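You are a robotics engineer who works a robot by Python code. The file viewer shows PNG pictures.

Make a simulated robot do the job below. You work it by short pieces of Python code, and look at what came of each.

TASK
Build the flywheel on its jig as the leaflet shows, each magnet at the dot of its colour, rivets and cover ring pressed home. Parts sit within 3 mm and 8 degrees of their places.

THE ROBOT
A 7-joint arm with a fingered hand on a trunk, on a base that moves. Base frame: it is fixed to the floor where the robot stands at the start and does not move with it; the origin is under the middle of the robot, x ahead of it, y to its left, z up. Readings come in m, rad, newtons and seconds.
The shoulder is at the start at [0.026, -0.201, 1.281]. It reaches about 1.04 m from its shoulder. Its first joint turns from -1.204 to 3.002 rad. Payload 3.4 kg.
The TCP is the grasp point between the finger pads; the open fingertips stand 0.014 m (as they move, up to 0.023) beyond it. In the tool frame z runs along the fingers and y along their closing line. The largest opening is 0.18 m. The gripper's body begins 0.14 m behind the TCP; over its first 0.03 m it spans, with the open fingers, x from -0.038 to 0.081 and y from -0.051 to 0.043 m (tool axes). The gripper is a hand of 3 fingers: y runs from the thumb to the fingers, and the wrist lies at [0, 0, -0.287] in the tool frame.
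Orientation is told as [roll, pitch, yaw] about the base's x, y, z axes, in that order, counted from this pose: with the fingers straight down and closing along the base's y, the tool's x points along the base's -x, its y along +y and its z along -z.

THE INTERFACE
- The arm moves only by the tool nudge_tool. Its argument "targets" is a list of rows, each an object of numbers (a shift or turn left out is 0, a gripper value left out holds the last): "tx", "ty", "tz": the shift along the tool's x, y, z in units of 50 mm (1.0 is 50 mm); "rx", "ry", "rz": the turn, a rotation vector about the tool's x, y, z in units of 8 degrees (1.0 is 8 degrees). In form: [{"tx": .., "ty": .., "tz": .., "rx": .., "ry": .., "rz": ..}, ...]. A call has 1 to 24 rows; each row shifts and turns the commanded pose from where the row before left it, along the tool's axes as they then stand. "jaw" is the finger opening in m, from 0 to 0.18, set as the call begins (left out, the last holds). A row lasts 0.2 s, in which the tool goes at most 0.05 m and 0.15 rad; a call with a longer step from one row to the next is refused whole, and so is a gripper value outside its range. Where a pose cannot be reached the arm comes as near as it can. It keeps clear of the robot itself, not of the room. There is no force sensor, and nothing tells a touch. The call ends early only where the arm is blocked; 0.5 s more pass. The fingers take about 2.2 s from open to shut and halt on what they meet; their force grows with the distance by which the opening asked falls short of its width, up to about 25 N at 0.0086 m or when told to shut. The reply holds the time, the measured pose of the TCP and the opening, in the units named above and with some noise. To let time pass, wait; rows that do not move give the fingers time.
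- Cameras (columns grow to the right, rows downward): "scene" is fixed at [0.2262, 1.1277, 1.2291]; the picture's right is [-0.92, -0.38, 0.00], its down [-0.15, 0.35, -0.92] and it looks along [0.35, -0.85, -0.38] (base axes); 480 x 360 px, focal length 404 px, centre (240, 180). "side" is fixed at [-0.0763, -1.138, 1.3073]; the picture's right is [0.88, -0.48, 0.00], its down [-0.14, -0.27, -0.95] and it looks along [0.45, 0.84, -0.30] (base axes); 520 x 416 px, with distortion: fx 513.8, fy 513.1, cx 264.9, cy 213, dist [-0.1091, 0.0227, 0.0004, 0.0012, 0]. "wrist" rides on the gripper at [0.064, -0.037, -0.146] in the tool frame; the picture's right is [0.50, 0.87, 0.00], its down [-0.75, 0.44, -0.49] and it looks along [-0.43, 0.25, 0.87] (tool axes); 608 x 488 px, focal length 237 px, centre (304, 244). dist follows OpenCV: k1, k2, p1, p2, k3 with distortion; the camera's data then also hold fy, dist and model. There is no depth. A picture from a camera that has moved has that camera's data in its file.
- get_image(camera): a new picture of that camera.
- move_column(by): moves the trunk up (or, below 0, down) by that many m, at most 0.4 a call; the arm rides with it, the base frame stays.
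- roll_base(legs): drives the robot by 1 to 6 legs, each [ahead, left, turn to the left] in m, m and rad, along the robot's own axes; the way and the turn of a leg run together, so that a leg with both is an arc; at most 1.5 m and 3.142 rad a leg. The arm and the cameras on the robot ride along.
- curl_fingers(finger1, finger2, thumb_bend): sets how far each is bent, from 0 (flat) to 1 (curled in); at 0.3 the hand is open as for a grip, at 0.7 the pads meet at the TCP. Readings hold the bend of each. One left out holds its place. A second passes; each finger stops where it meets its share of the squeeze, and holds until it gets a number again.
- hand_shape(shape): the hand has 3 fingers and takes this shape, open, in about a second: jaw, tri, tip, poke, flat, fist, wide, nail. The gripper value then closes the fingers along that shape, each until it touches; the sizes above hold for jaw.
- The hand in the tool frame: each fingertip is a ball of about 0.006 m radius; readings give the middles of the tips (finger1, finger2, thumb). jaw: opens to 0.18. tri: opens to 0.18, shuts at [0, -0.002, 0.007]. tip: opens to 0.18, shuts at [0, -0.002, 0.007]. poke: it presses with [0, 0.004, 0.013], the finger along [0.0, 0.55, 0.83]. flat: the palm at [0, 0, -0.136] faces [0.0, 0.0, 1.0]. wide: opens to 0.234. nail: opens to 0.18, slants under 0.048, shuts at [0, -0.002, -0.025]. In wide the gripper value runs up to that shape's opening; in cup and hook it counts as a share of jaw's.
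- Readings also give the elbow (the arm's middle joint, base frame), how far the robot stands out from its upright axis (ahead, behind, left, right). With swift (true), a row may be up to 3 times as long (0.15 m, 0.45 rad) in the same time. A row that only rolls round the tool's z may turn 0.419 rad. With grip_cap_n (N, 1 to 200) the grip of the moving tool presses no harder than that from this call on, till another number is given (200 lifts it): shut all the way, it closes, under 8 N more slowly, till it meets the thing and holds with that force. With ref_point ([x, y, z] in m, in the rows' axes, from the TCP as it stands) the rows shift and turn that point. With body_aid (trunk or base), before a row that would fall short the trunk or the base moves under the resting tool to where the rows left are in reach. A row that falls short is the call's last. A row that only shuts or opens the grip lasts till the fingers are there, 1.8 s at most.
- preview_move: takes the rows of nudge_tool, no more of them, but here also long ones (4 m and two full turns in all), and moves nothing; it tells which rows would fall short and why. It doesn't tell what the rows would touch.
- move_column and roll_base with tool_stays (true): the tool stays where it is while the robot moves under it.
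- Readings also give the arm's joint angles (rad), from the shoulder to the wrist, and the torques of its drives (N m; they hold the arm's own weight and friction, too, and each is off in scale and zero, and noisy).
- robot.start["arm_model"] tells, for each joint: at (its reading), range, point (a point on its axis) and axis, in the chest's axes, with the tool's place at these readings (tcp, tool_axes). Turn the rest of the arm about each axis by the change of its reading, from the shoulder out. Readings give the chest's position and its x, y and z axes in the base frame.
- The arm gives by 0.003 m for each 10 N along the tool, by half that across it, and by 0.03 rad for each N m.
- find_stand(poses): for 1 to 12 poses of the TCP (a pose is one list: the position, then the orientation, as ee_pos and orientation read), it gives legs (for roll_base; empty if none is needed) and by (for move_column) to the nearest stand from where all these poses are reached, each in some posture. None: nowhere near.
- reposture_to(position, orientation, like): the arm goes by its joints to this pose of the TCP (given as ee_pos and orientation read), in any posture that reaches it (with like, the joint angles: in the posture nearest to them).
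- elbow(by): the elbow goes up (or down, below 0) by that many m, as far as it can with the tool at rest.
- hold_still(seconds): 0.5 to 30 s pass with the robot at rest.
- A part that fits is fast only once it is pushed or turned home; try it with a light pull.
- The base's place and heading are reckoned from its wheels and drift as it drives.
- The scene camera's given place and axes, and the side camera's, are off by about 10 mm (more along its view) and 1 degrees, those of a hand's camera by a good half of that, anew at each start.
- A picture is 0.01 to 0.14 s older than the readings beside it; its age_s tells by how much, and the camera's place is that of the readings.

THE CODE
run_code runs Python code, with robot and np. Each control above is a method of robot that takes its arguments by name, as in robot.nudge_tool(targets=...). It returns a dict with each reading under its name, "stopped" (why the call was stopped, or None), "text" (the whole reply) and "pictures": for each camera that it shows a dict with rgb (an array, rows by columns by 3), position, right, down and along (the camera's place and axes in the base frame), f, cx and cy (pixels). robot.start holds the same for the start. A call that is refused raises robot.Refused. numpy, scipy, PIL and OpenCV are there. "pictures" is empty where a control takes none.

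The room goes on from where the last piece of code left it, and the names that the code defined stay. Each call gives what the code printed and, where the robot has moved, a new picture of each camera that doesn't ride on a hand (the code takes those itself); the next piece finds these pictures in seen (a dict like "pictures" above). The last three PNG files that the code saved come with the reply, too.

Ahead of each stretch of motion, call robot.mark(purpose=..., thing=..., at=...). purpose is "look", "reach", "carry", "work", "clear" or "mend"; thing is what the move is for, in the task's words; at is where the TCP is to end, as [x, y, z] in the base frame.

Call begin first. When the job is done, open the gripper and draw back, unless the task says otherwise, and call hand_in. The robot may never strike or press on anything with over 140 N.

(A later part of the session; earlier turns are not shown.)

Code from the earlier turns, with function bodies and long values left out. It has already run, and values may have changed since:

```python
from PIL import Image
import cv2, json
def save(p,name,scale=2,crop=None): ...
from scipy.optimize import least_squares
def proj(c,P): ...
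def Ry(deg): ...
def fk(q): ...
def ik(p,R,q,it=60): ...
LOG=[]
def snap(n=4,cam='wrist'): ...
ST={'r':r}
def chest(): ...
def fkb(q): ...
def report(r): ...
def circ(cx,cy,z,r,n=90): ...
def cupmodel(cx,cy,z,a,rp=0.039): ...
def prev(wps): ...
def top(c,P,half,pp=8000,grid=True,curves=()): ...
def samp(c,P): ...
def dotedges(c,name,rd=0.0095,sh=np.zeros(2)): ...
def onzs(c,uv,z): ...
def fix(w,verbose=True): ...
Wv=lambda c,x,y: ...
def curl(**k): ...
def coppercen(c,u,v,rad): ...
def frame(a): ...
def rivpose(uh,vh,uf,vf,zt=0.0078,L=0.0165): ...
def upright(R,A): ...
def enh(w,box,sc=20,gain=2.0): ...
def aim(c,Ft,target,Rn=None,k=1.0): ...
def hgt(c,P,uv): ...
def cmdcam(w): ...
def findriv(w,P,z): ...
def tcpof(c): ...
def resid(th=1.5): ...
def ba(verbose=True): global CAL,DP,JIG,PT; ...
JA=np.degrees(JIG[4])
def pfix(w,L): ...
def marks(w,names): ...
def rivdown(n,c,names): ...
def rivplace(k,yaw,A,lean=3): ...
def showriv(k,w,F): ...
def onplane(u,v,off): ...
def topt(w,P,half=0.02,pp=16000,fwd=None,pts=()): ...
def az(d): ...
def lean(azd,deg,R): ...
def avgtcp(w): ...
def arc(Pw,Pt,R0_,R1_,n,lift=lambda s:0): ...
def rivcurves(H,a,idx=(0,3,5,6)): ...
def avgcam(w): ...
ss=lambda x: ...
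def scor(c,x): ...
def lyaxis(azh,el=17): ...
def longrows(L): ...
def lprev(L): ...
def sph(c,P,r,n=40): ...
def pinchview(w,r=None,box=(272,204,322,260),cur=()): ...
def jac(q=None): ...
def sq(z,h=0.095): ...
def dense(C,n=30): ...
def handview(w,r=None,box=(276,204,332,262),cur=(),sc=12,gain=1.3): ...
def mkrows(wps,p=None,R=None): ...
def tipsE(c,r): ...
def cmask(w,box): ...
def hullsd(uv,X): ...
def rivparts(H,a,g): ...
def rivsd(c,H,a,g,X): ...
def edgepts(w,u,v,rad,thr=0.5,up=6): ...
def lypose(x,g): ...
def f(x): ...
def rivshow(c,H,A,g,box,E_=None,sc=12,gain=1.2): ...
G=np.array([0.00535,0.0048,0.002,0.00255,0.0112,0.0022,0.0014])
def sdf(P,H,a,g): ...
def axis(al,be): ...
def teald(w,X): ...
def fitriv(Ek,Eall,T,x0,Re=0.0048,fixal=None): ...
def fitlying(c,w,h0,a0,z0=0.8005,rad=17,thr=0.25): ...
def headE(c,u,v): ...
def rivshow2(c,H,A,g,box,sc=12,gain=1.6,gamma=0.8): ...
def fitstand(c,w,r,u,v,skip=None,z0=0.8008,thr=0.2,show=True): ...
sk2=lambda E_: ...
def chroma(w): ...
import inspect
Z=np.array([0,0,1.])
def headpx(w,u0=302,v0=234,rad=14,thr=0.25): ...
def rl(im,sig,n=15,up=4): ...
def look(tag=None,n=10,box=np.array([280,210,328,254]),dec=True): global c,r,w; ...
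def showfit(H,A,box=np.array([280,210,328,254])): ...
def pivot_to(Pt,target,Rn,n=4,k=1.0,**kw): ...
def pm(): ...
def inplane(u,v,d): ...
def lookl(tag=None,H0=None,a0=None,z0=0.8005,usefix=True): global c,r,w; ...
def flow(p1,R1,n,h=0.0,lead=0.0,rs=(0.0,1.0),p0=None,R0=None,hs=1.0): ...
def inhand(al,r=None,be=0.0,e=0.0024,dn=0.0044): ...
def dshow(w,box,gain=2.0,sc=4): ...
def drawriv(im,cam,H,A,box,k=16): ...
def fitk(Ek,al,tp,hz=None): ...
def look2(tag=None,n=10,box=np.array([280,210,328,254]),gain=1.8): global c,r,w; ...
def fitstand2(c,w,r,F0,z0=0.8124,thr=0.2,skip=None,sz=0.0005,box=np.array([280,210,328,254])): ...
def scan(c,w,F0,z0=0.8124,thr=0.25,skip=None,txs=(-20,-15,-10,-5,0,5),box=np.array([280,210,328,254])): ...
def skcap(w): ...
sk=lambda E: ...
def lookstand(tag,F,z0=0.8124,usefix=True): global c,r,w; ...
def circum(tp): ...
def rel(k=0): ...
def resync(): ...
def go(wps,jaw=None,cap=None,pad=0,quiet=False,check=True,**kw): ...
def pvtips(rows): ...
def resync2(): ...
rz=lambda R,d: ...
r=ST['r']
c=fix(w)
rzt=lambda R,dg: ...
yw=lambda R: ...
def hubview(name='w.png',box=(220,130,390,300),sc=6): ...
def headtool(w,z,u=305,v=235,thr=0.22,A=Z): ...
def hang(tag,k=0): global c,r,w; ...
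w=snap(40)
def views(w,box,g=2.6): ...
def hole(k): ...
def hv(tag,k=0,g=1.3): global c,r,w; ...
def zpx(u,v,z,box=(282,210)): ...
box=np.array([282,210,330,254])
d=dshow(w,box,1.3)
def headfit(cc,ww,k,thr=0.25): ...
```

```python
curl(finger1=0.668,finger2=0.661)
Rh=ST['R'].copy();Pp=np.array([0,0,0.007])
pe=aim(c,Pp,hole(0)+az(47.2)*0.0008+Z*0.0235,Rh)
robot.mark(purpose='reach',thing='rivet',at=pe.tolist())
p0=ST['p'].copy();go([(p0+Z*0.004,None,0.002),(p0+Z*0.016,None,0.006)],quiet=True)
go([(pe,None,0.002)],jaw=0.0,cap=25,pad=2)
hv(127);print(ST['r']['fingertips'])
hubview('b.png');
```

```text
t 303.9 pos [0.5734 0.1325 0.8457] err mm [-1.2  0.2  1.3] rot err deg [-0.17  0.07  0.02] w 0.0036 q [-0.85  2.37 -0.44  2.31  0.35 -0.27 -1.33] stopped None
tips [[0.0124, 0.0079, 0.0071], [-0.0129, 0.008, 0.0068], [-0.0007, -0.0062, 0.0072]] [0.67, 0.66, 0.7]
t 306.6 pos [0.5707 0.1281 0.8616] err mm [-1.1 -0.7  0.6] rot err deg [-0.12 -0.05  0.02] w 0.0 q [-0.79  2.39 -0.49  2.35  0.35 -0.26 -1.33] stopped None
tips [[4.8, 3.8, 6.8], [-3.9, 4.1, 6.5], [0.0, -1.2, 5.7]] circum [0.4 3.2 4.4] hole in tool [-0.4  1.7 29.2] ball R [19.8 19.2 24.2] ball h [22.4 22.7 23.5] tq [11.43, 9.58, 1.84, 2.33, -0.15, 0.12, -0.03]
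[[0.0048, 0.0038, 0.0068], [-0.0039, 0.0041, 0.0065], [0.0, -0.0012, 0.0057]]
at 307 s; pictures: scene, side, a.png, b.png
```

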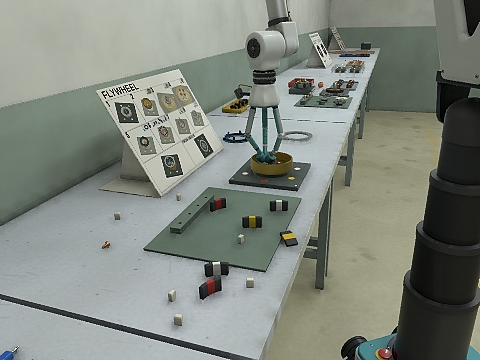

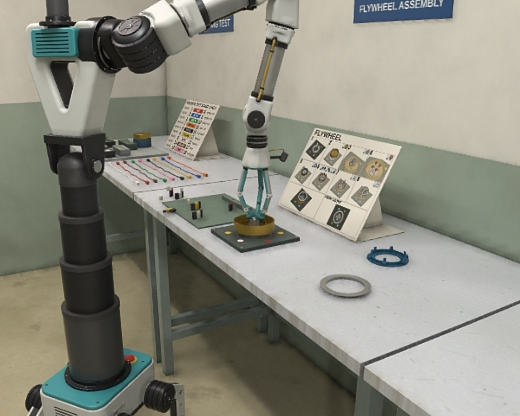

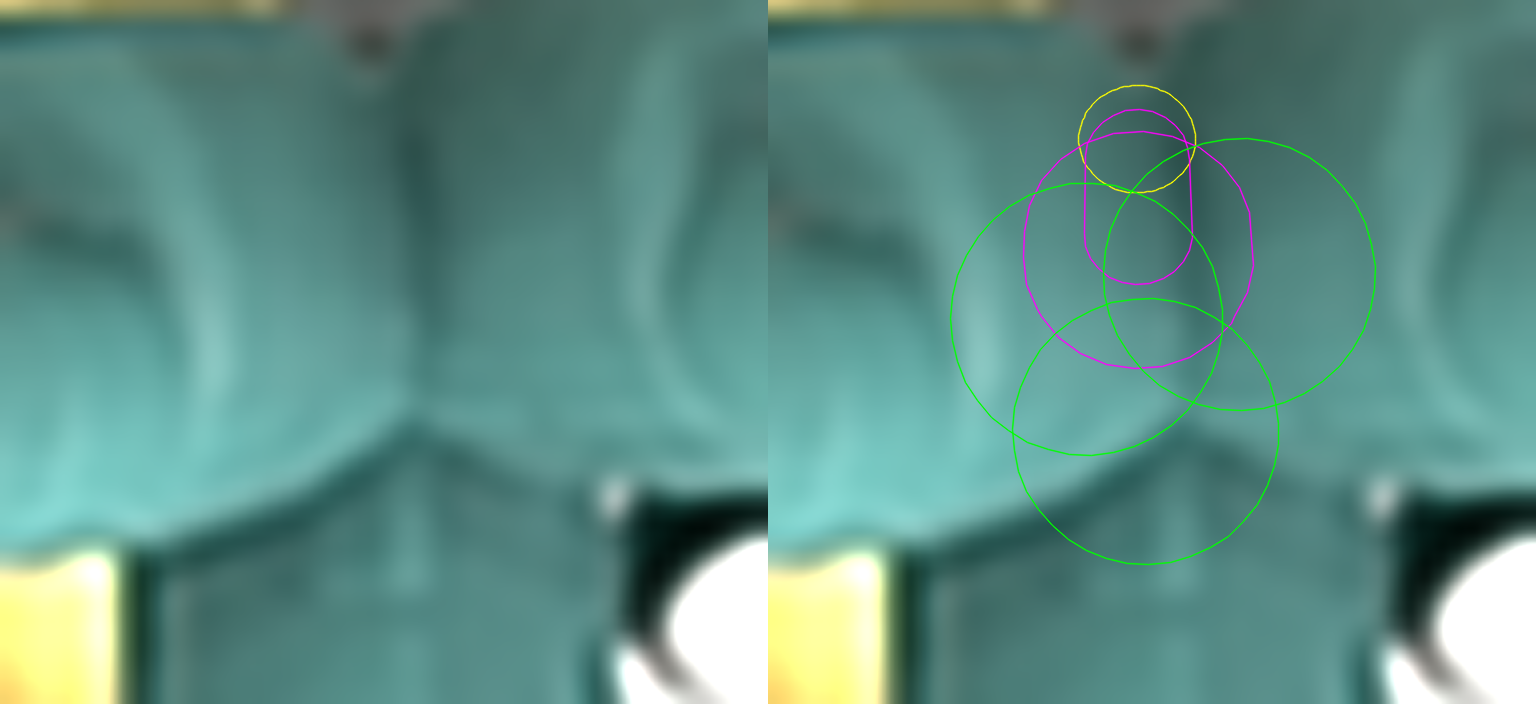

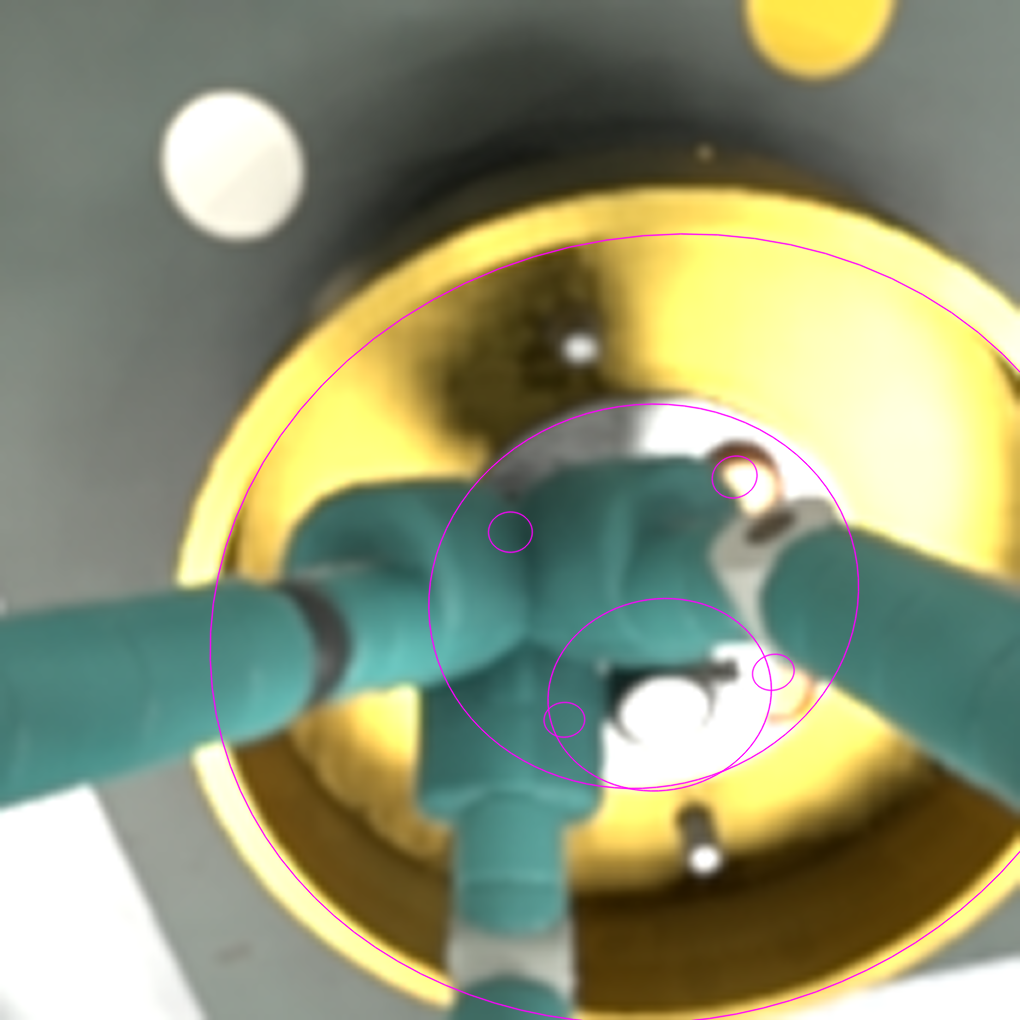

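```python
def force(t0,r=None):
    r=ST['r'] if r is None else r;J=jac(np.array(r['joint angles']));dt=np.array(r['joint torques'])-np.array(t0);Wt=1/np.array([0.8,0.8,0.5,0.5,0.15,0.15,0.08])
    return (-np.linalg.lstsq(J.T*Wt[:,None],dt*Wt,rcond=None)[0]).round(1)
t0=np.array(ST['r']['joint torques']);p0=ST['p']+ST['R']@np.array([-0.0006,-0.0014,0])
robot.mark(purpose='work',thing='rivet',at=(p0-Z*0.022).tolist())
go([(p0-Z*0.002,None,0.002),(p0-Z*0.011,None,0.003),(p0-Z*0.016,None,0.0017)])
hv(128);print('F',force(t0))
```

```text
t 308.4 pos [0.5724 0.1307 0.8503] err mm [0.1 0.4 5.3] rot err deg [-0.2  -0.13  0.02] w 0.0 q [-0.84  2.38 -0.45  2.33  0.34 -0.27 -1.33] stopped None
tips [[3.3, 3.7, 7.0], [-2.8, 3.5, 6.9], [0.0, -1.2, 5.7]] circum [0.3 2.2 3.4] hole in tool [ 0.4  3.  18.5] ball R [20.8 21.  25.5] ball h [11.5 11.6 12.8] tq [8.94, 7.68, 2.44, 2.61, -0.17, 0.69, 0.0]
F [ 0.6 -2.8 12.3]
at 308 s; pictures: scene, side, a.png
```

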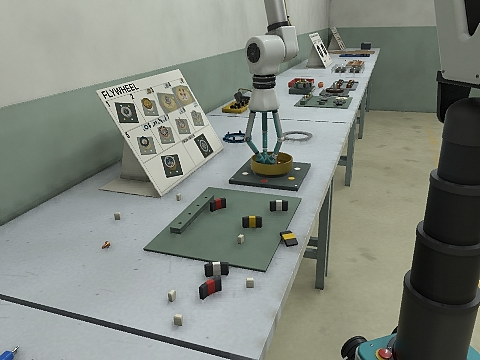

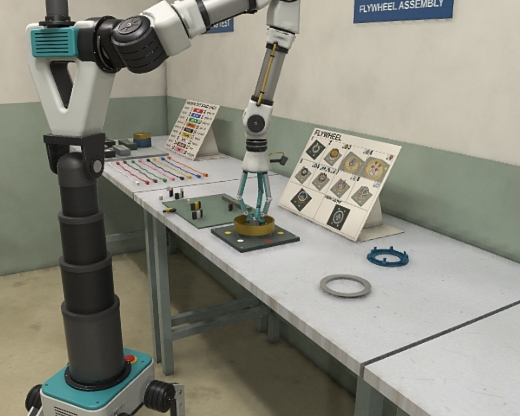

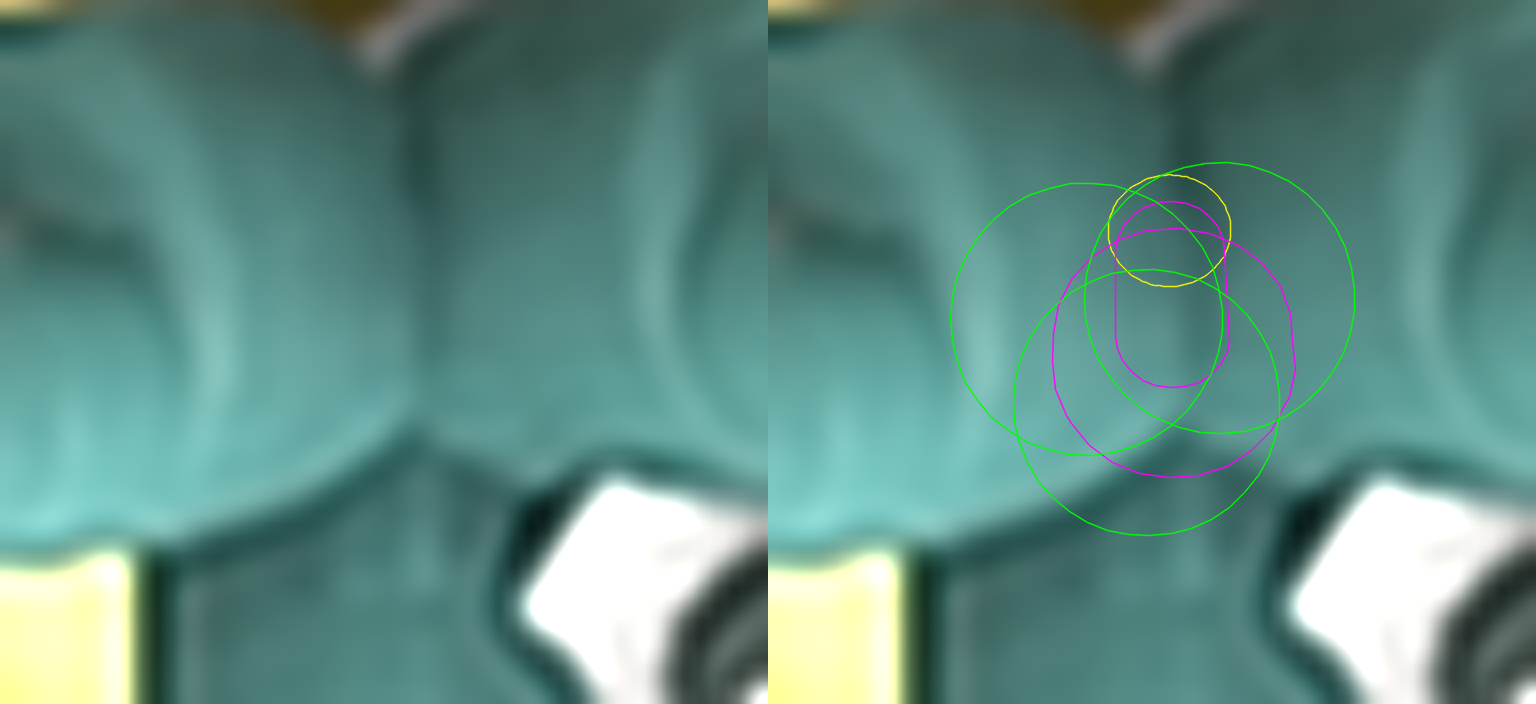

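```python
go([(ST['p']-Z*0.009,None,0.0018)])
hv(129);print('F',force(t0))
```

```text
t 310.0 pos [0.5712 0.1302 0.8481] err mm [-1.1 -0.1 12.1] rot err deg [-0.27 -0.29  0.08] w 0.0 q [-0.85  2.38 -0.45  2.32  0.34 -0.27 -1.33] stopped None
tips [[4.0, 4.5, 5.6], [-3.0, 4.5, 5.4], [0.1, -1.3, 5.8]] circum [0.5 2.6 4. ] hole in tool [ 0.7  2.2 17.1] ball R [19.3 19.4 24.8] ball h [11.5 11.7 11.3] tq [4.18, 3.8, 1.34, 1.92, -0.1, 0.88, -0.11]
F [ 0.2 -4.4 34.3]
at 310 s; pictures: scene, side, a.png
```

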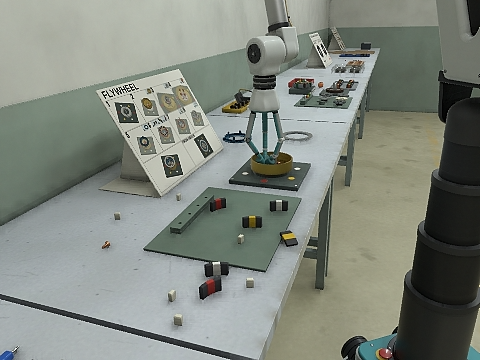

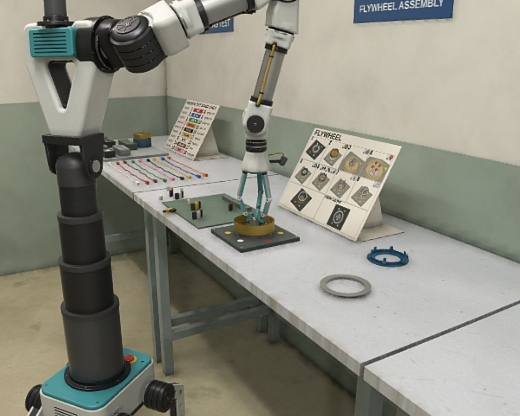

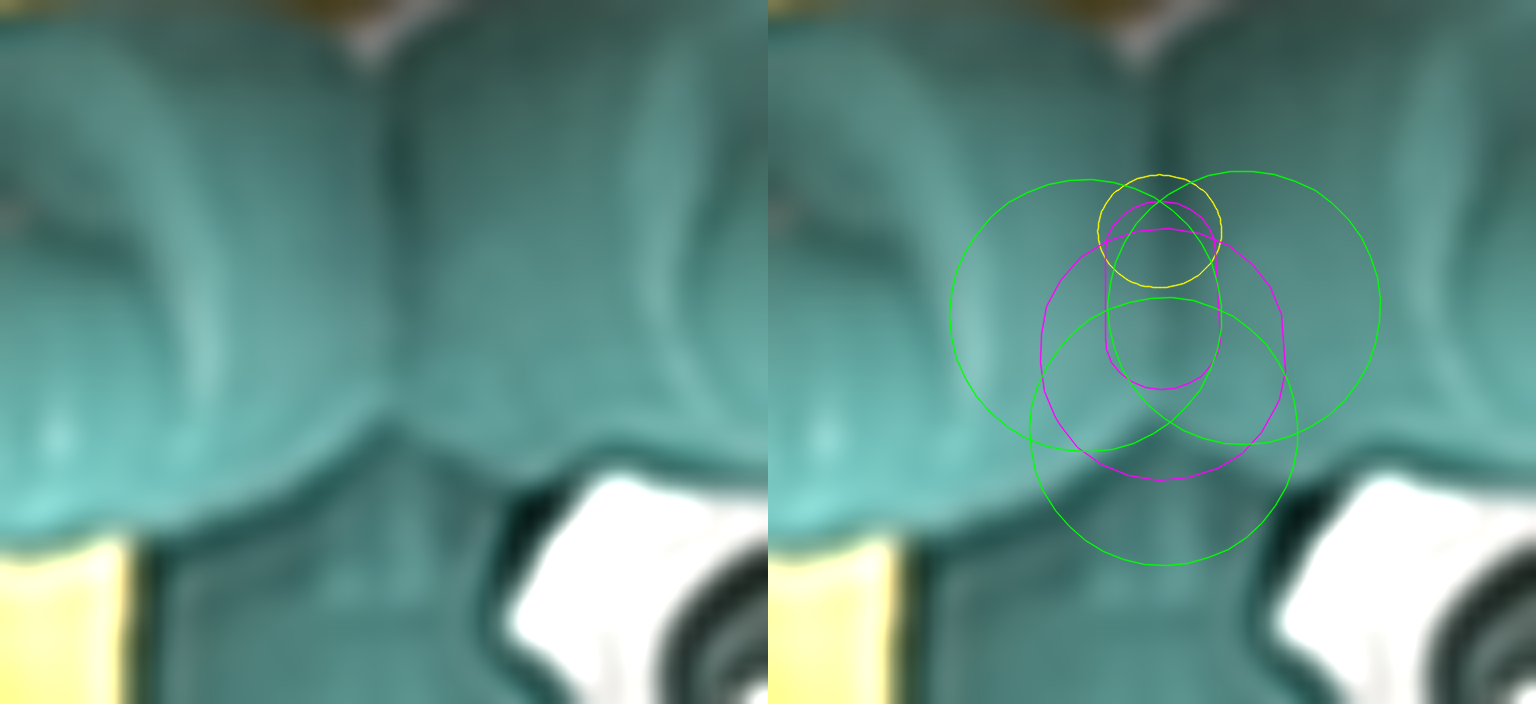

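```python
go([(ST['p']-Z*0.007+ST['R']@np.array([0,-0.0008,0]),None,0.0018)])
hv(130);print('F',force(t0))
```

```text
t 311.4 pos [0.5723 0.1295 0.8471] err mm [-0.6 -1.3 18.1] rot err deg [-0.35 -0.38  0.14] w 0.0024 q [-0.86  2.38 -0.44  2.31  0.35 -0.27 -1.32] stopped None
tips [[4.8, 3.9, 4.3], [-3.1, 4.1, 3.9], [-0.6, -2.5, 7.2]] circum [0.8 1.8 4.5] hole in tool [ 1.2  2.8 15.5] ball R [20.6 20.5 26.7] ball h [11.2 11.6  8.3] tq [0.73, 2.75, 1.84, 1.39, -0.1, 1.22, -0.04]
F [-0.3 -7.1 49.5]
at 311 s; pictures: scene, side, a.png
```

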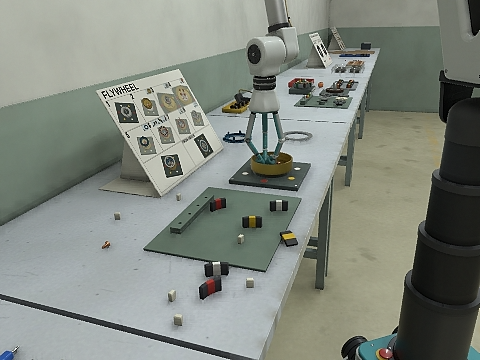

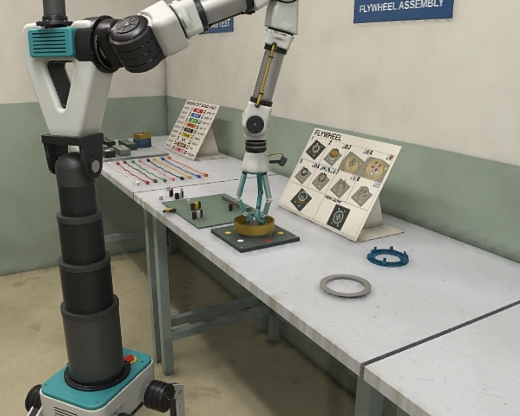

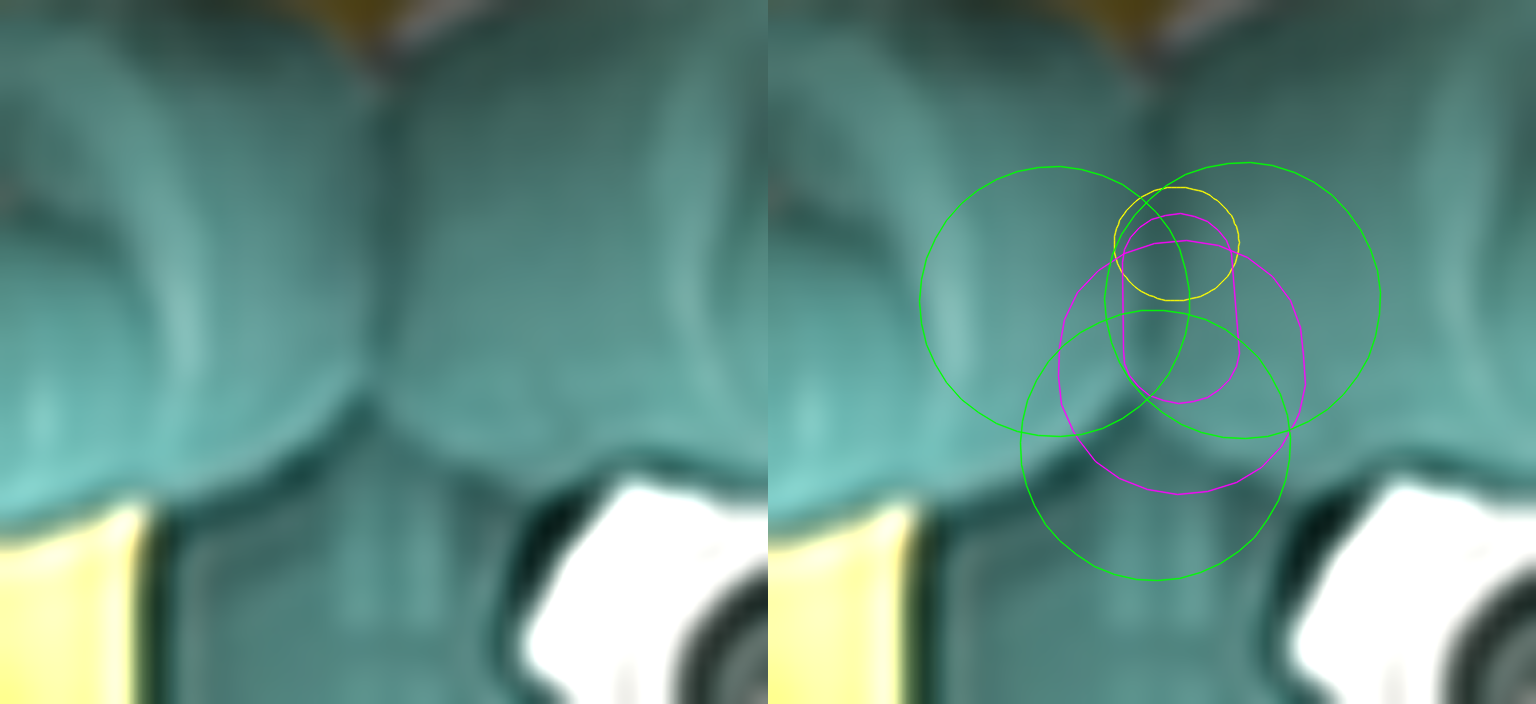

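```python
Pp=np.array([0.0003,0.002,0.007])
R3=lean(137.2,3,Ry(167.2));pe=hole(3)+az(317.2)*0.001+Z*0.036-R3@Pp
robot.mark(purpose='reach',thing='rivet',at=pe.tolist())
p0=ST['p'].copy();pa=np.r_[p0[:2],0.870]
go([(p0+Z*0.018,None,0.006),(pa,None,0.008)]+flow(pe,R3,7,h=0.004,p0=pa),cap=15)
hv(131,k=3);hubview('b.png',box=(200,130,400,300));print(r['fingertips'])
Image.fromarray(top(c,np.r_[JIG[:2],0.831],0.036,12000,grid=False,curves=[circ(*hole(j),0.00535) for j in range(4)]).astype(np.uint8)).save('a.png')
```

```text
t 314.4 pos [0.5724 0.098  0.8744] err mm [-0.2 -1.6  0.5] rot err deg [-0.1   0.28 -0.22] w 0.0001 q [-0.76  2.46 -0.6   2.34  0.05 -0.23 -1.58] stopped None
tips [[2.7, 3.9, 6.6], [-3.6, 4.1, 6.0], [-0.6, -2.5, 7.2]] circum [-0.5  1.5  4. ] hole in tool [-2.1  0.5 42. ] ball R [27.1 22.1 21.4] ball h [35.4 36.  34.8] tq [11.2, 9.97, 1.29, 1.99, -0.26, -0.06, -0.07]
[[0.0027, 0.0039, 0.0066], [-0.0036, 0.0041, 0.006], [-0.0006, -0.0025, 0.0072]]
at 314 s; pictures: scene, side, b.png, a.png
```

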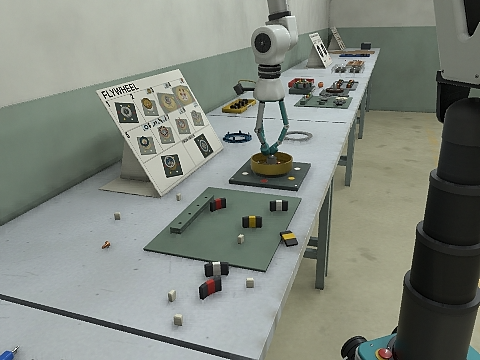

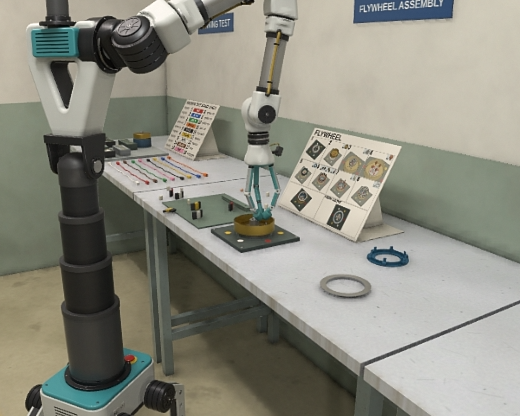

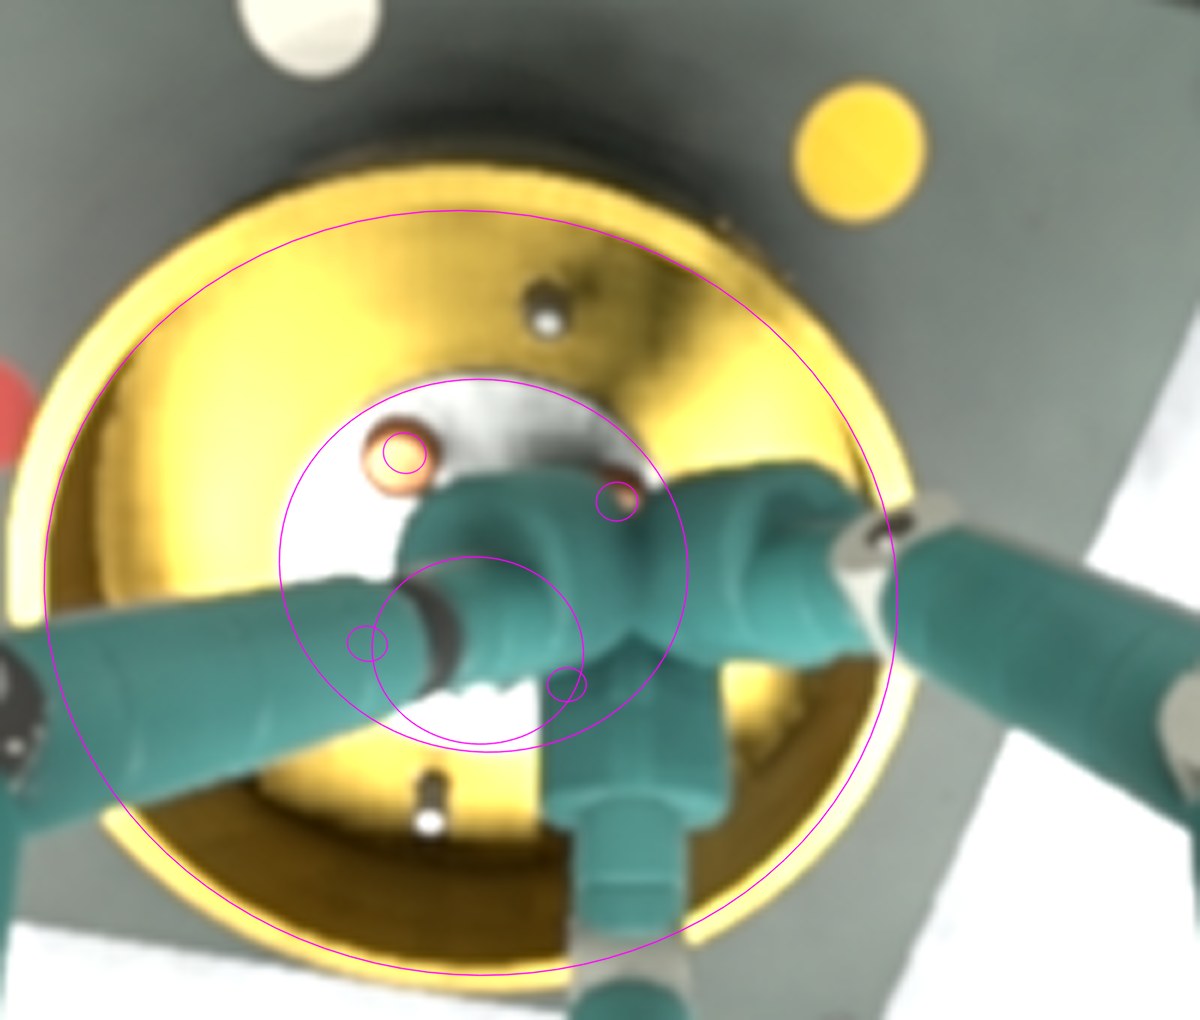

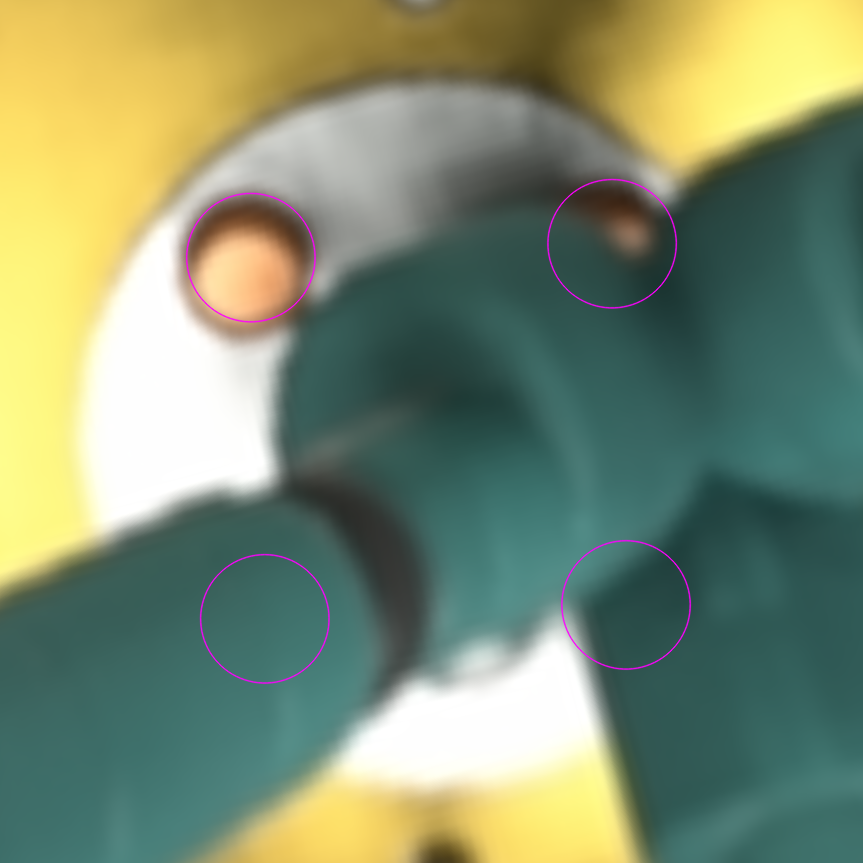

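```python
def ballsw():
    TT=np.array([c['tcp']+c['Rt']@t for t in np.array(r['fingertips'])]);return TT
def prep(k):
    TT=ballsw();a=JA+45+90*k;print('balls rel hole (out,tang,h)',(((TT-hole(k))@np.array([az(a),az(a+90),Z]).T)*1000).round(1).tolist(),'F',force(t0))
t0=np.array(ST['r']['joint torques'])
Pp=np.array(r['fingertips']).mean(0);pc=aim(c,Pp,hole(3)+az(317.2)*0.0007+Z*0.0115)
robot.mark(purpose='work',thing='rivet',at=(pc-Z*0.014).tolist())
go([(pc+Z*0.014,None,0.006),(pc+Z*0.003,None,0.004),(pc-Z*0.002,None,0.0017)])
w=snap(6);r=ST['r'];c=fix(w);prep(3)
TT=ballsw();dv=(hole(3)+az(317.2)*0.0004-TT.mean(0))*[1,1,0];print(dv)
if np.linalg.norm(dv)<0.002 and TT[:,2].min()<hole(3)[2]+0.0135:
    go([(ST['p']-Z*0.012+dv*0.5,None,0.002)],pad=1)
    w=snap(6);r=ST['r'];c=fix(w);prep(3);print(r['fingertips'])
```

```text
t 316.5 pos [0.5717 0.0992 0.8491] err mm [-1.4 -0.2  1.1] rot err deg [-0.1   0.28 -0.22] w 0.0001 q [-0.88  2.4  -0.53  2.29  0.06 -0.27 -1.59] stopped None
fix {'dYf': 48, 'dWf': 48, 'dR1': 31} dp [ 0.3  0.9  0.9  1.2  0.1 -1.6] rd 0.0088 rms 0.17 tcp [0.5726 0.0997 0.8489]
balls rel hole (out,tang,h) [[5.2, 1.5, 11.5], [-1.6, -3.0, 11.9], [-2.1, 3.4, 10.6]] F [-0.3 -0.2  6.7]
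[-0.0005 -0.0004 -0.    ]
t 318.2 pos [0.5724 0.1005 0.8498] err mm [-0.5  1.2 13.8] rot err deg [-0.13 -0.13 -0.11] w 0.0001 q [-0.88  2.39 -0.52  2.28  0.06 -0.28 -1.59] stopped None
fix {'dYf': 48, 'dWf': 48, 'dR1': 31} dp [ 1.5  0.   0.1  0.2 -0.8 -1. ] rd 0.0088 rms 0.18 tcp [0.5727 0.1011 0.8474]
balls rel hole (out,tang,h) [[6.0, 1.3, 8.9], [-1.6, -3.2, 11.0], [-1.9, 4.1, 9.3]] F [ 2.2 -0.  32. ]
[[0.0055, 0.0048, 0.0079], [-0.0032, 0.005, 0.0054], [0.0001, -0.0016, 0.0071]]
at 318 s; pictures: scene, side
```

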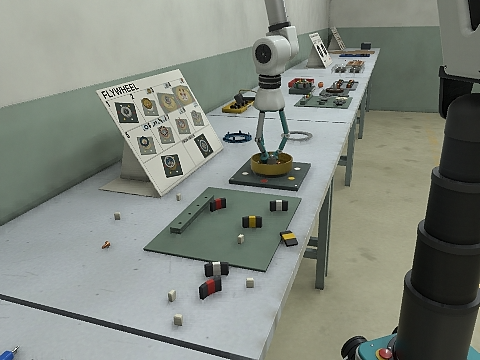

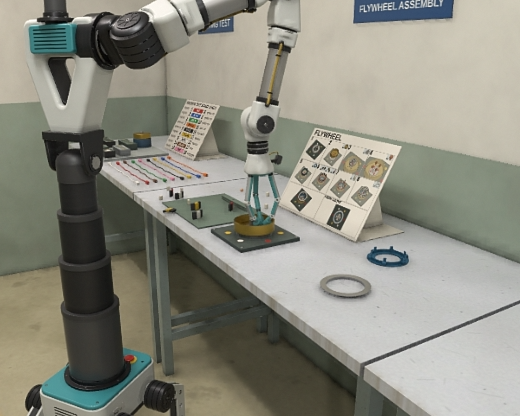

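```python
go([(ST['p']-Z*0.005,None,0.0017)],pad=1)
w=snap(4);r=ST['r'];c=fix(w);prep(3)
R2=lean(47.2,3,Ry(197.2));pe=hole(2)+az(227.2)*0.001+Z*0.034-R2@Pp
robot.mark(purpose='reach',thing='rivet',at=pe.tolist())
p0=ST['p'].copy();pa=np.r_[p0[:2],0.868]
go([(p0+Z*0.018,None,0.006),(pa,None,0.008)]+flow(pe,R2,7,h=0.005,p0=pa))
hv(132,k=2);print(r['fingertips']);t0=np.array(ST['r']['joint torques']);prep(2)
Image.fromarray(top(c,np.r_[JIG[:2],0.831],0.036,12000,grid=False,curves=[circ(*hole(j),0.00535) for j in range(4)]).astype(np.uint8)).save('a.png')
```

```text
t 319.1 pos [0.5732 0.0998 0.8472] err mm [ 0.3  0.5 16.2] rot err deg [-0.06 -0.32 -0.22] w 0.0003 q [-0.89  2.39 -0.52  2.27  0.06 -0.28 -1.59] stopped None
fix {'dYf': 48, 'dWf': 48, 'dR1': 31} dp [-0.1  0.4 -0.3  0.4  0.1 -1.2] rd 0.0088 rms 0.16 tcp [0.5729 0.1017 0.8469]
balls rel hole (out,tang,h) [[5.3, 2.1, 9.1], [-0.7, -3.4, 11.7], [-3.0, 4.9, 9.6]] F [ 1.8 -0.6 45.1]
t 322.2 pos [0.5401 0.0981 0.8716] err mm [-1.3 -0.2  0.1] rot err deg [ 0.02 -0.02 -0.06] w 0.0004 q [-0.84  2.48 -0.59  2.3  -0.21 -0.15 -1.82] stopped None
tips [[3.6, 4.0, 7.1], [-3.0, 2.9, 5.8], [-0.5, -3.1, 7.5]] circum [0.7 0.9 4.2] hole in tool [ 1.8  0.6 39.7] ball R [21.8 26.6 21.9] ball h [32.6 33.9 32.2] tq [12.7, 8.19, 0.39, 2.14, -0.27, 0.12, -0.08]
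[[0.0036, 0.004, 0.0071], [-0.003, 0.0029, 0.0058], [-0.0005, -0.0031, 0.0075]]
balls rel hole (out,tang,h) [[-1.5, 3.9, 32.6], [3.6, -0.4, 34.2], [-1.5, -4.3, 32.2]] F [-0. -0. -0.]
at 322 s; pictures: scene, side, a.png
```

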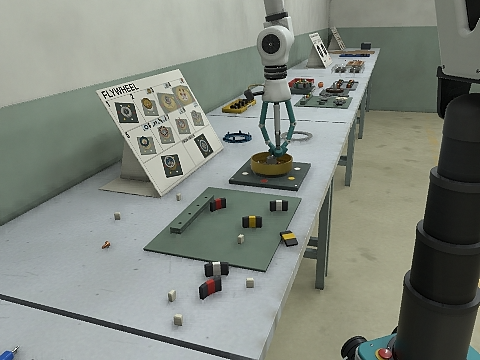

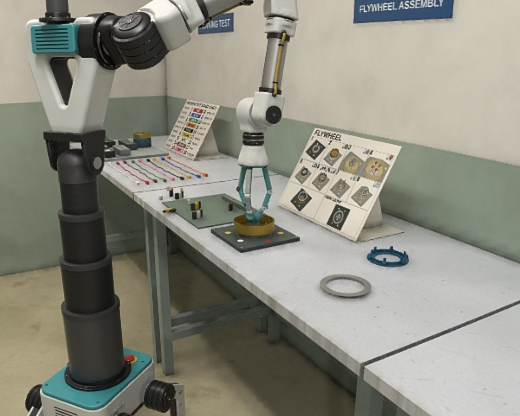

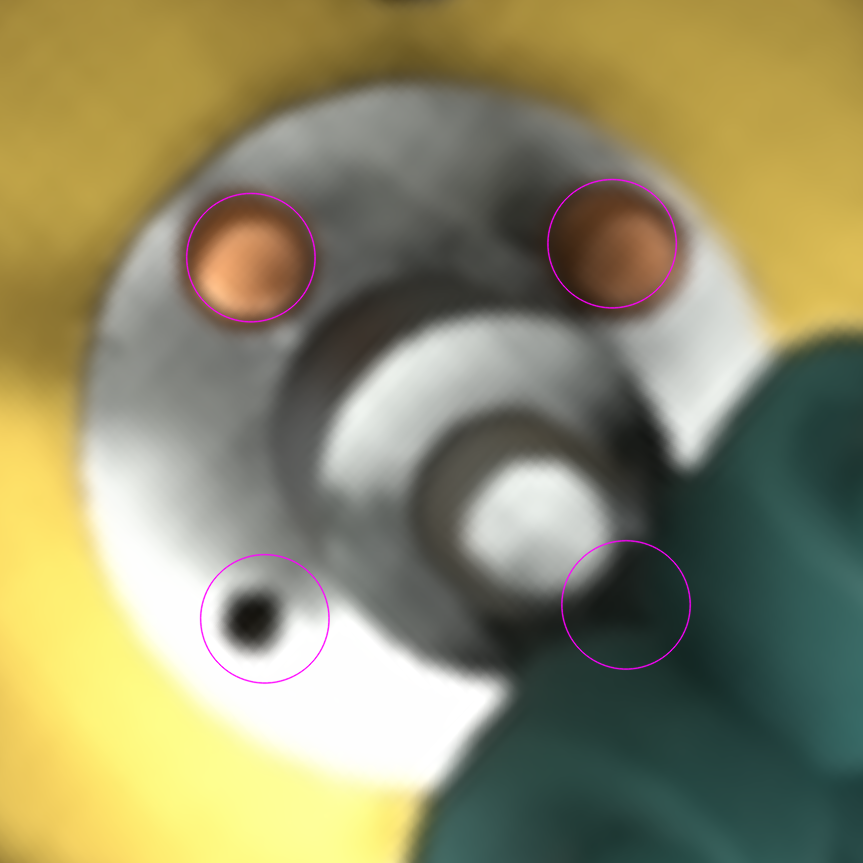

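```python
Pp=np.array(r['fingertips']).mean(0);pc=aim(c,Pp,hole(2)+az(227.2)*0.0008+Z*0.0113)
robot.mark(purpose='work',thing='rivet',at=(pc-Z*0.017).tolist())
go([(pc+Z*0.013,None,0.005),(pc+Z*0.003,None,0.004),(pc-Z*0.003,None,0.002),(pc-Z*0.018,None,0.0025)],pad=1)
w=snap(4);r=ST['r'];c=fix(w);prep(2);print(r['fingertips'])
# plan for rivet A
HA=np.array([0.7525,0.583,0.8063]);aA=255
for yaw in (105,):
    L=[(ST['p']+Z*0.07,None),(np.array([0.65,0.35,0.92]),Ry(150)),(HA+Z*0.04,Ry(yaw)),(HA+Z*0.008,Ry(yaw))];L[0]=(L[0][0],ST['R']);print(lprev(L))
print(robot.find_stand(poses=[[0.7525,0.583,0.8148,0,0,np.radians(105)]])['text'][:300])
for i in (69,70,71): print(LOG[i]['joint angles'],LOG[i]['chest position'])
```

```text
t 325.3 pos [0.5391 0.1005 0.8478] err mm [-2.1  2.8 16. ] rot err deg [-0.05 -0.58  0.07] w 0.0003 q [-0.93  2.45 -0.53  2.25 -0.21 -0.19 -1.81] stopped None
fix {'dYf': 31, 'dWf': 48, 'dR1': 43, 'dYn': 22} dp [-0.2  1.2  0.6  1.3 -1.3  0. ] rd 0.0088 rms 0.17 tcp [0.54   0.101  0.8472]
balls rel hole (out,tang,h) [[-2.0, 5.1, 9.0], [6.0, -0.2, 9.5], [-1.4, -3.6, 11.7]] F [ 0.5 -1.7 50.2]
[[0.0052, 0.0077, 0.0073], [-0.0044, 0.0071, 0.0071], [0.0002, 0.0006, 0.0046]]
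would fall short: row 3, 4 (row 3: joint 1, 2 at its end (1 is at the shoulder); short by 0.194 m and 0.576 rad; another posture of the arm reaches the last pose; with body_aid the robot looks for a place from which the rows are in reach)

legs: [[0.15, 0.0, 0.0]]
by: 0.0
[1.248, 0.344, -1.227, 0.674, -1.95, 1.454, -1.977] [0.1069, 0.2528, 1.2798]
[1.244, 0.335, -1.248, 0.658, -1.932, 1.435, -2.328] [0.1067, 0.2526, 1.2799]
[1.246, 0.335, -1.248, 0.658, -1.934, 1.435, -2.327] [0.1065, 0.2523, 1.2799]
at 325 s; pictures: scene, side
```

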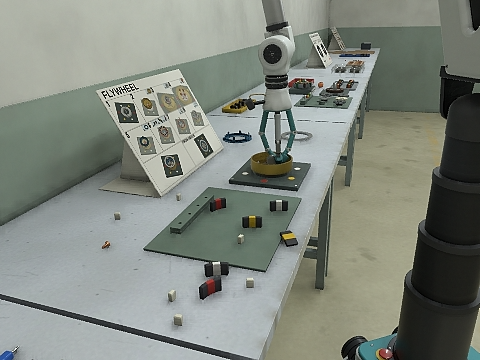

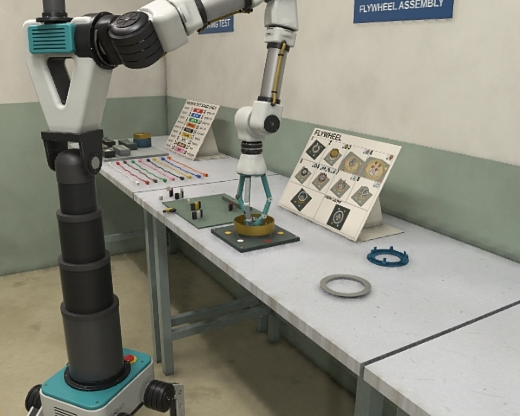

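```python
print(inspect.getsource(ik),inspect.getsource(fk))
ch,Rc=chest();chl=ch-[0,0,ch[2]-1.280]
def ikc(p,R,q,ch_=None):
    ch_=chl if ch_ is None else ch_;return ik(Rc.T@(np.array(p)-ch_),Rc.T@R,np.array(q,float))
def fkc(q,ch_=None):
    ch_=chl if ch_ is None else ch_;p,R,ps,ax=fk(q);return Rc@p+ch_,Rc@R,ps@Rc.T+ch_
qa=np.array(ST['r']['joint angles'])
for pa in ([0.55,0.13,0.93],):
    print('start',lprev([(ST['p']+Z*0.05,ST['R']),(np.array(pa)+Z*0.05,Ry(190))]))
qs=np.array([-0.75,2.4,-0.7,2.42,-0.2,-0.05,-1.8]);print(fkc(qs)[0])
for pe,qe0 in [([0.7525,0.583,0.88],[1.25,0.34,-1.23,0.67,-1.95,1.45,0.72]),([0.62,0.40,0.93],[1.0,0.9,-1.3,1.6,-1.8,1.4,0.5])]:
    qe=ikc(pe,Ry(105),qe0);print(qe)
    for s in np.linspace(0,1,9):
        p,R,ps=fkc(qs+(qe[0]-qs)*s);print('  ',p.round(3),'lean %.0f'%np.degrees(np.arccos(-R[2,2])),'wrist',ps[5].round(2),'elbow',ps[3].round(2))
```

```text
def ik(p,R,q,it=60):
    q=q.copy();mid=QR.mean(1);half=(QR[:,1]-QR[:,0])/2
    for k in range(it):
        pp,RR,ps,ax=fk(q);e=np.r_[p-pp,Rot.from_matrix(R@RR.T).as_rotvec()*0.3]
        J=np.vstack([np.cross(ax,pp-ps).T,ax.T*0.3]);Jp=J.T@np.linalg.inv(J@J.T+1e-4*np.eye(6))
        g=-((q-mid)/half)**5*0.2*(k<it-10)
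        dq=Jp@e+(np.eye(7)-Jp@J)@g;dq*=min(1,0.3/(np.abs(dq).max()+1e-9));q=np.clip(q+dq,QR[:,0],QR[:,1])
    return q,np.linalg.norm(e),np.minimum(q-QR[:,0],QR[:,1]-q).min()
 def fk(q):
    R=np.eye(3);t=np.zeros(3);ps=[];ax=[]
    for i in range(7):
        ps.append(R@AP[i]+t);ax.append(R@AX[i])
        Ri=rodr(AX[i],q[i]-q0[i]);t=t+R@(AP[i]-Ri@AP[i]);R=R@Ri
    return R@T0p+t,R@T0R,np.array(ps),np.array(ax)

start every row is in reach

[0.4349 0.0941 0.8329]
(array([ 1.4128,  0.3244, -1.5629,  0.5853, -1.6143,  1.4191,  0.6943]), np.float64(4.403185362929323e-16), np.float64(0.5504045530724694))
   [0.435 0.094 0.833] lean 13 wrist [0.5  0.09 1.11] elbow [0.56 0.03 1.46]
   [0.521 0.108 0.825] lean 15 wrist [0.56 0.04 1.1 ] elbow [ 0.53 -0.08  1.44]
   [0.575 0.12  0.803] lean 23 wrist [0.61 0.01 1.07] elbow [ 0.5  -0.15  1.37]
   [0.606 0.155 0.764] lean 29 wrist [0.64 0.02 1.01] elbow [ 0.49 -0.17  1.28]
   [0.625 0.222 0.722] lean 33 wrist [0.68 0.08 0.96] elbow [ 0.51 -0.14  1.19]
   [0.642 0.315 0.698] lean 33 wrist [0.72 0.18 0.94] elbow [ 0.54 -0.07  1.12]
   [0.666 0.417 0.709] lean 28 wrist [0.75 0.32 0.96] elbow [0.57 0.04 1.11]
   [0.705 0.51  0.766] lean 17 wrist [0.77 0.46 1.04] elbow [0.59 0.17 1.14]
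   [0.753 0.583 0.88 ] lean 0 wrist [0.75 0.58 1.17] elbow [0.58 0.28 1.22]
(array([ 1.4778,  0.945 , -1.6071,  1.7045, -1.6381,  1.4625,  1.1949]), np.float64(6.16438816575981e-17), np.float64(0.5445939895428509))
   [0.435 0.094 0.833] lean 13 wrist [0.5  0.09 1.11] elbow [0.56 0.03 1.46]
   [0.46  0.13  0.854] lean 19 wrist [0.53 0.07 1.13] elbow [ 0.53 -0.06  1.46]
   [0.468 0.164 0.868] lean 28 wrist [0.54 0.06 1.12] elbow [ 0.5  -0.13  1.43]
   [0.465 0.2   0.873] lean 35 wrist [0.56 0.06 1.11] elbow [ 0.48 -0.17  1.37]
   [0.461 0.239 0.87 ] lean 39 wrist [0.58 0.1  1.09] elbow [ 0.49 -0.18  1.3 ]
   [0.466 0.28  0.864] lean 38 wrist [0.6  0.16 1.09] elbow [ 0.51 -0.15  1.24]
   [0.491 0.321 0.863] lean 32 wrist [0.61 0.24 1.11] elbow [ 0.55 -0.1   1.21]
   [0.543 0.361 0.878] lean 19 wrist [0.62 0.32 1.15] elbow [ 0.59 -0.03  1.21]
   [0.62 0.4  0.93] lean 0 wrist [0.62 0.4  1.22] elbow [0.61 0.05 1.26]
at 325 s; pictures: scene, side
```

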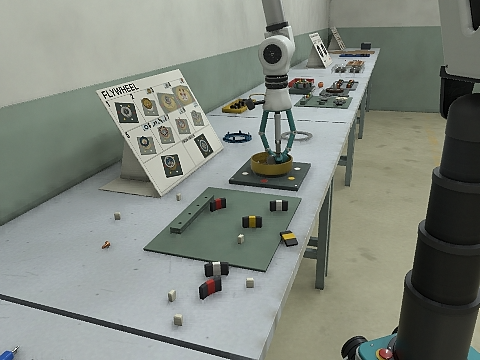

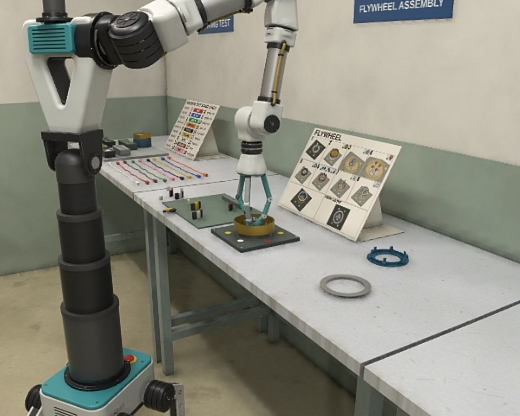

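```python
robot.mark(purpose='clear',thing='rivet',at=[0.56,0.14,1.0])
p0=ST['p'].copy();pa=np.r_[p0[:2],0.875]
go([(p0+Z*0.018,None,0.007),(pa,None,0.014),(np.array([0.56,0.14,1.0]),Ry(185),0.035)],quiet=True)
def col(by):
    r_=robot.move_column(by=by);ST['r']=r_;LOG.append({k:v for k,v in r_.items() if k!='pictures'});resync2();report(r_);print(r_['chest position'])
robot.mark(purpose='reach',thing='rivet',at=[0.7525,0.583,0.815])
col(-0.05)
qs=np.array(ST['r']['joint angles']);ch,Rc=chest();chl=ch.copy();pe=np.array([0.64,0.43,0.95]);qe=ikc(pe,Ry(105),[1.0,0.9,-1.3,1.6,-1.8,1.4,0.8]);print(qe)
for s in np.linspace(0,1,7):
    p,R,ps=fkc(qs+(qe[0]-qs)*s);print('  ',p.round(3),'lean %.0f'%np.degrees(np.arccos(-R[2,2])),'wrist',ps[5].round(2),'elbow',ps[3].round(2))
```

```text
cmd-meas [-0.18  0.3   0.58] [-0.07 -0.05  0.05] rms 0.00044
t 330.0 pos [0.5593 0.139  0.9498] err mm [ 0.2 -0.3 -0.6] rot err deg [ 0.07  0.05 -0.05] w 0.0 q [-0.08  2.13 -0.44  2.26 -1.41  0.82 -0.44] stopped None
[0.1058, 0.249, 1.291]
(array([ 1.537 ,  0.8677, -1.6394,  1.6111, -1.6074,  1.4665,  1.1775]), np.float64(2.024723819566537e-16), np.float64(0.5406426244473976))
   [0.554 0.143 0.954] lean 1 wrist [0.55 0.14 1.24] elbow [ 0.49 -0.12  1.48]
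   [0.584 0.147 0.937] lean 6 wrist [0.59 0.12 1.22] elbow [ 0.48 -0.17  1.41]
   [0.597 0.18  0.912] lean 11 wrist [0.62 0.13 1.19] elbow [ 0.49 -0.18  1.33]
   [0.601 0.239 0.892] lean 15 wrist [0.64 0.17 1.17] elbow [ 0.52 -0.15  1.26]
   [0.605 0.31  0.889] lean 16 wrist [0.65 0.25 1.17] elbow [ 0.57 -0.09  1.22]
   [0.615 0.377 0.908] lean 11 wrist [0.65 0.34 1.19] elbow [ 0.6  -0.01  1.23]
   [0.64 0.43 0.95] lean 1 wrist [0.64 0.43 1.24] elbow [0.63 0.08 1.28]
at 330 s; pictures: scene, side
```

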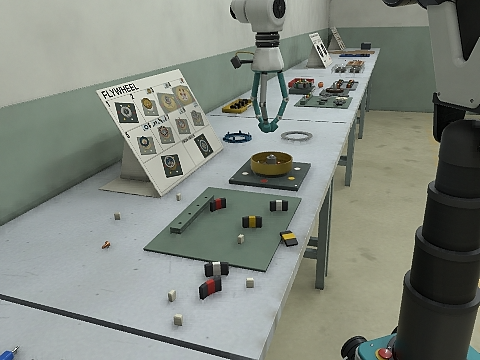

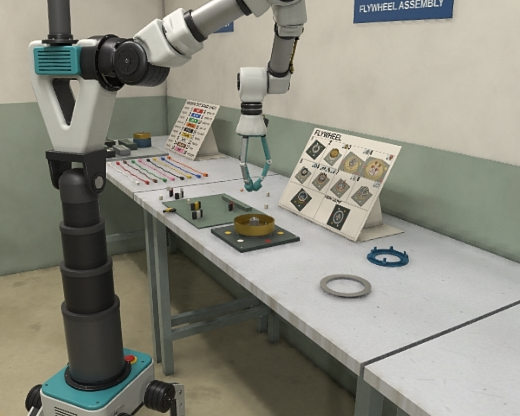

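```python
w133=snap(8);save(w133,'w.png',2)
pe=HA+Z*0.035
W=flow(pe,Ry(105),20,h=0.025);print(len(mkrows(W)[0]),prev(W)[:300])
```

```text
20 every row is in reach
fingertips at the last pose, as now bent (base frame): [[0.75, 0.578, 0.834], [0.748, 0.585, 0.834], [0.755, 0.584, 0.834]]
at 330 s; pictures: scene, side, w.png
```

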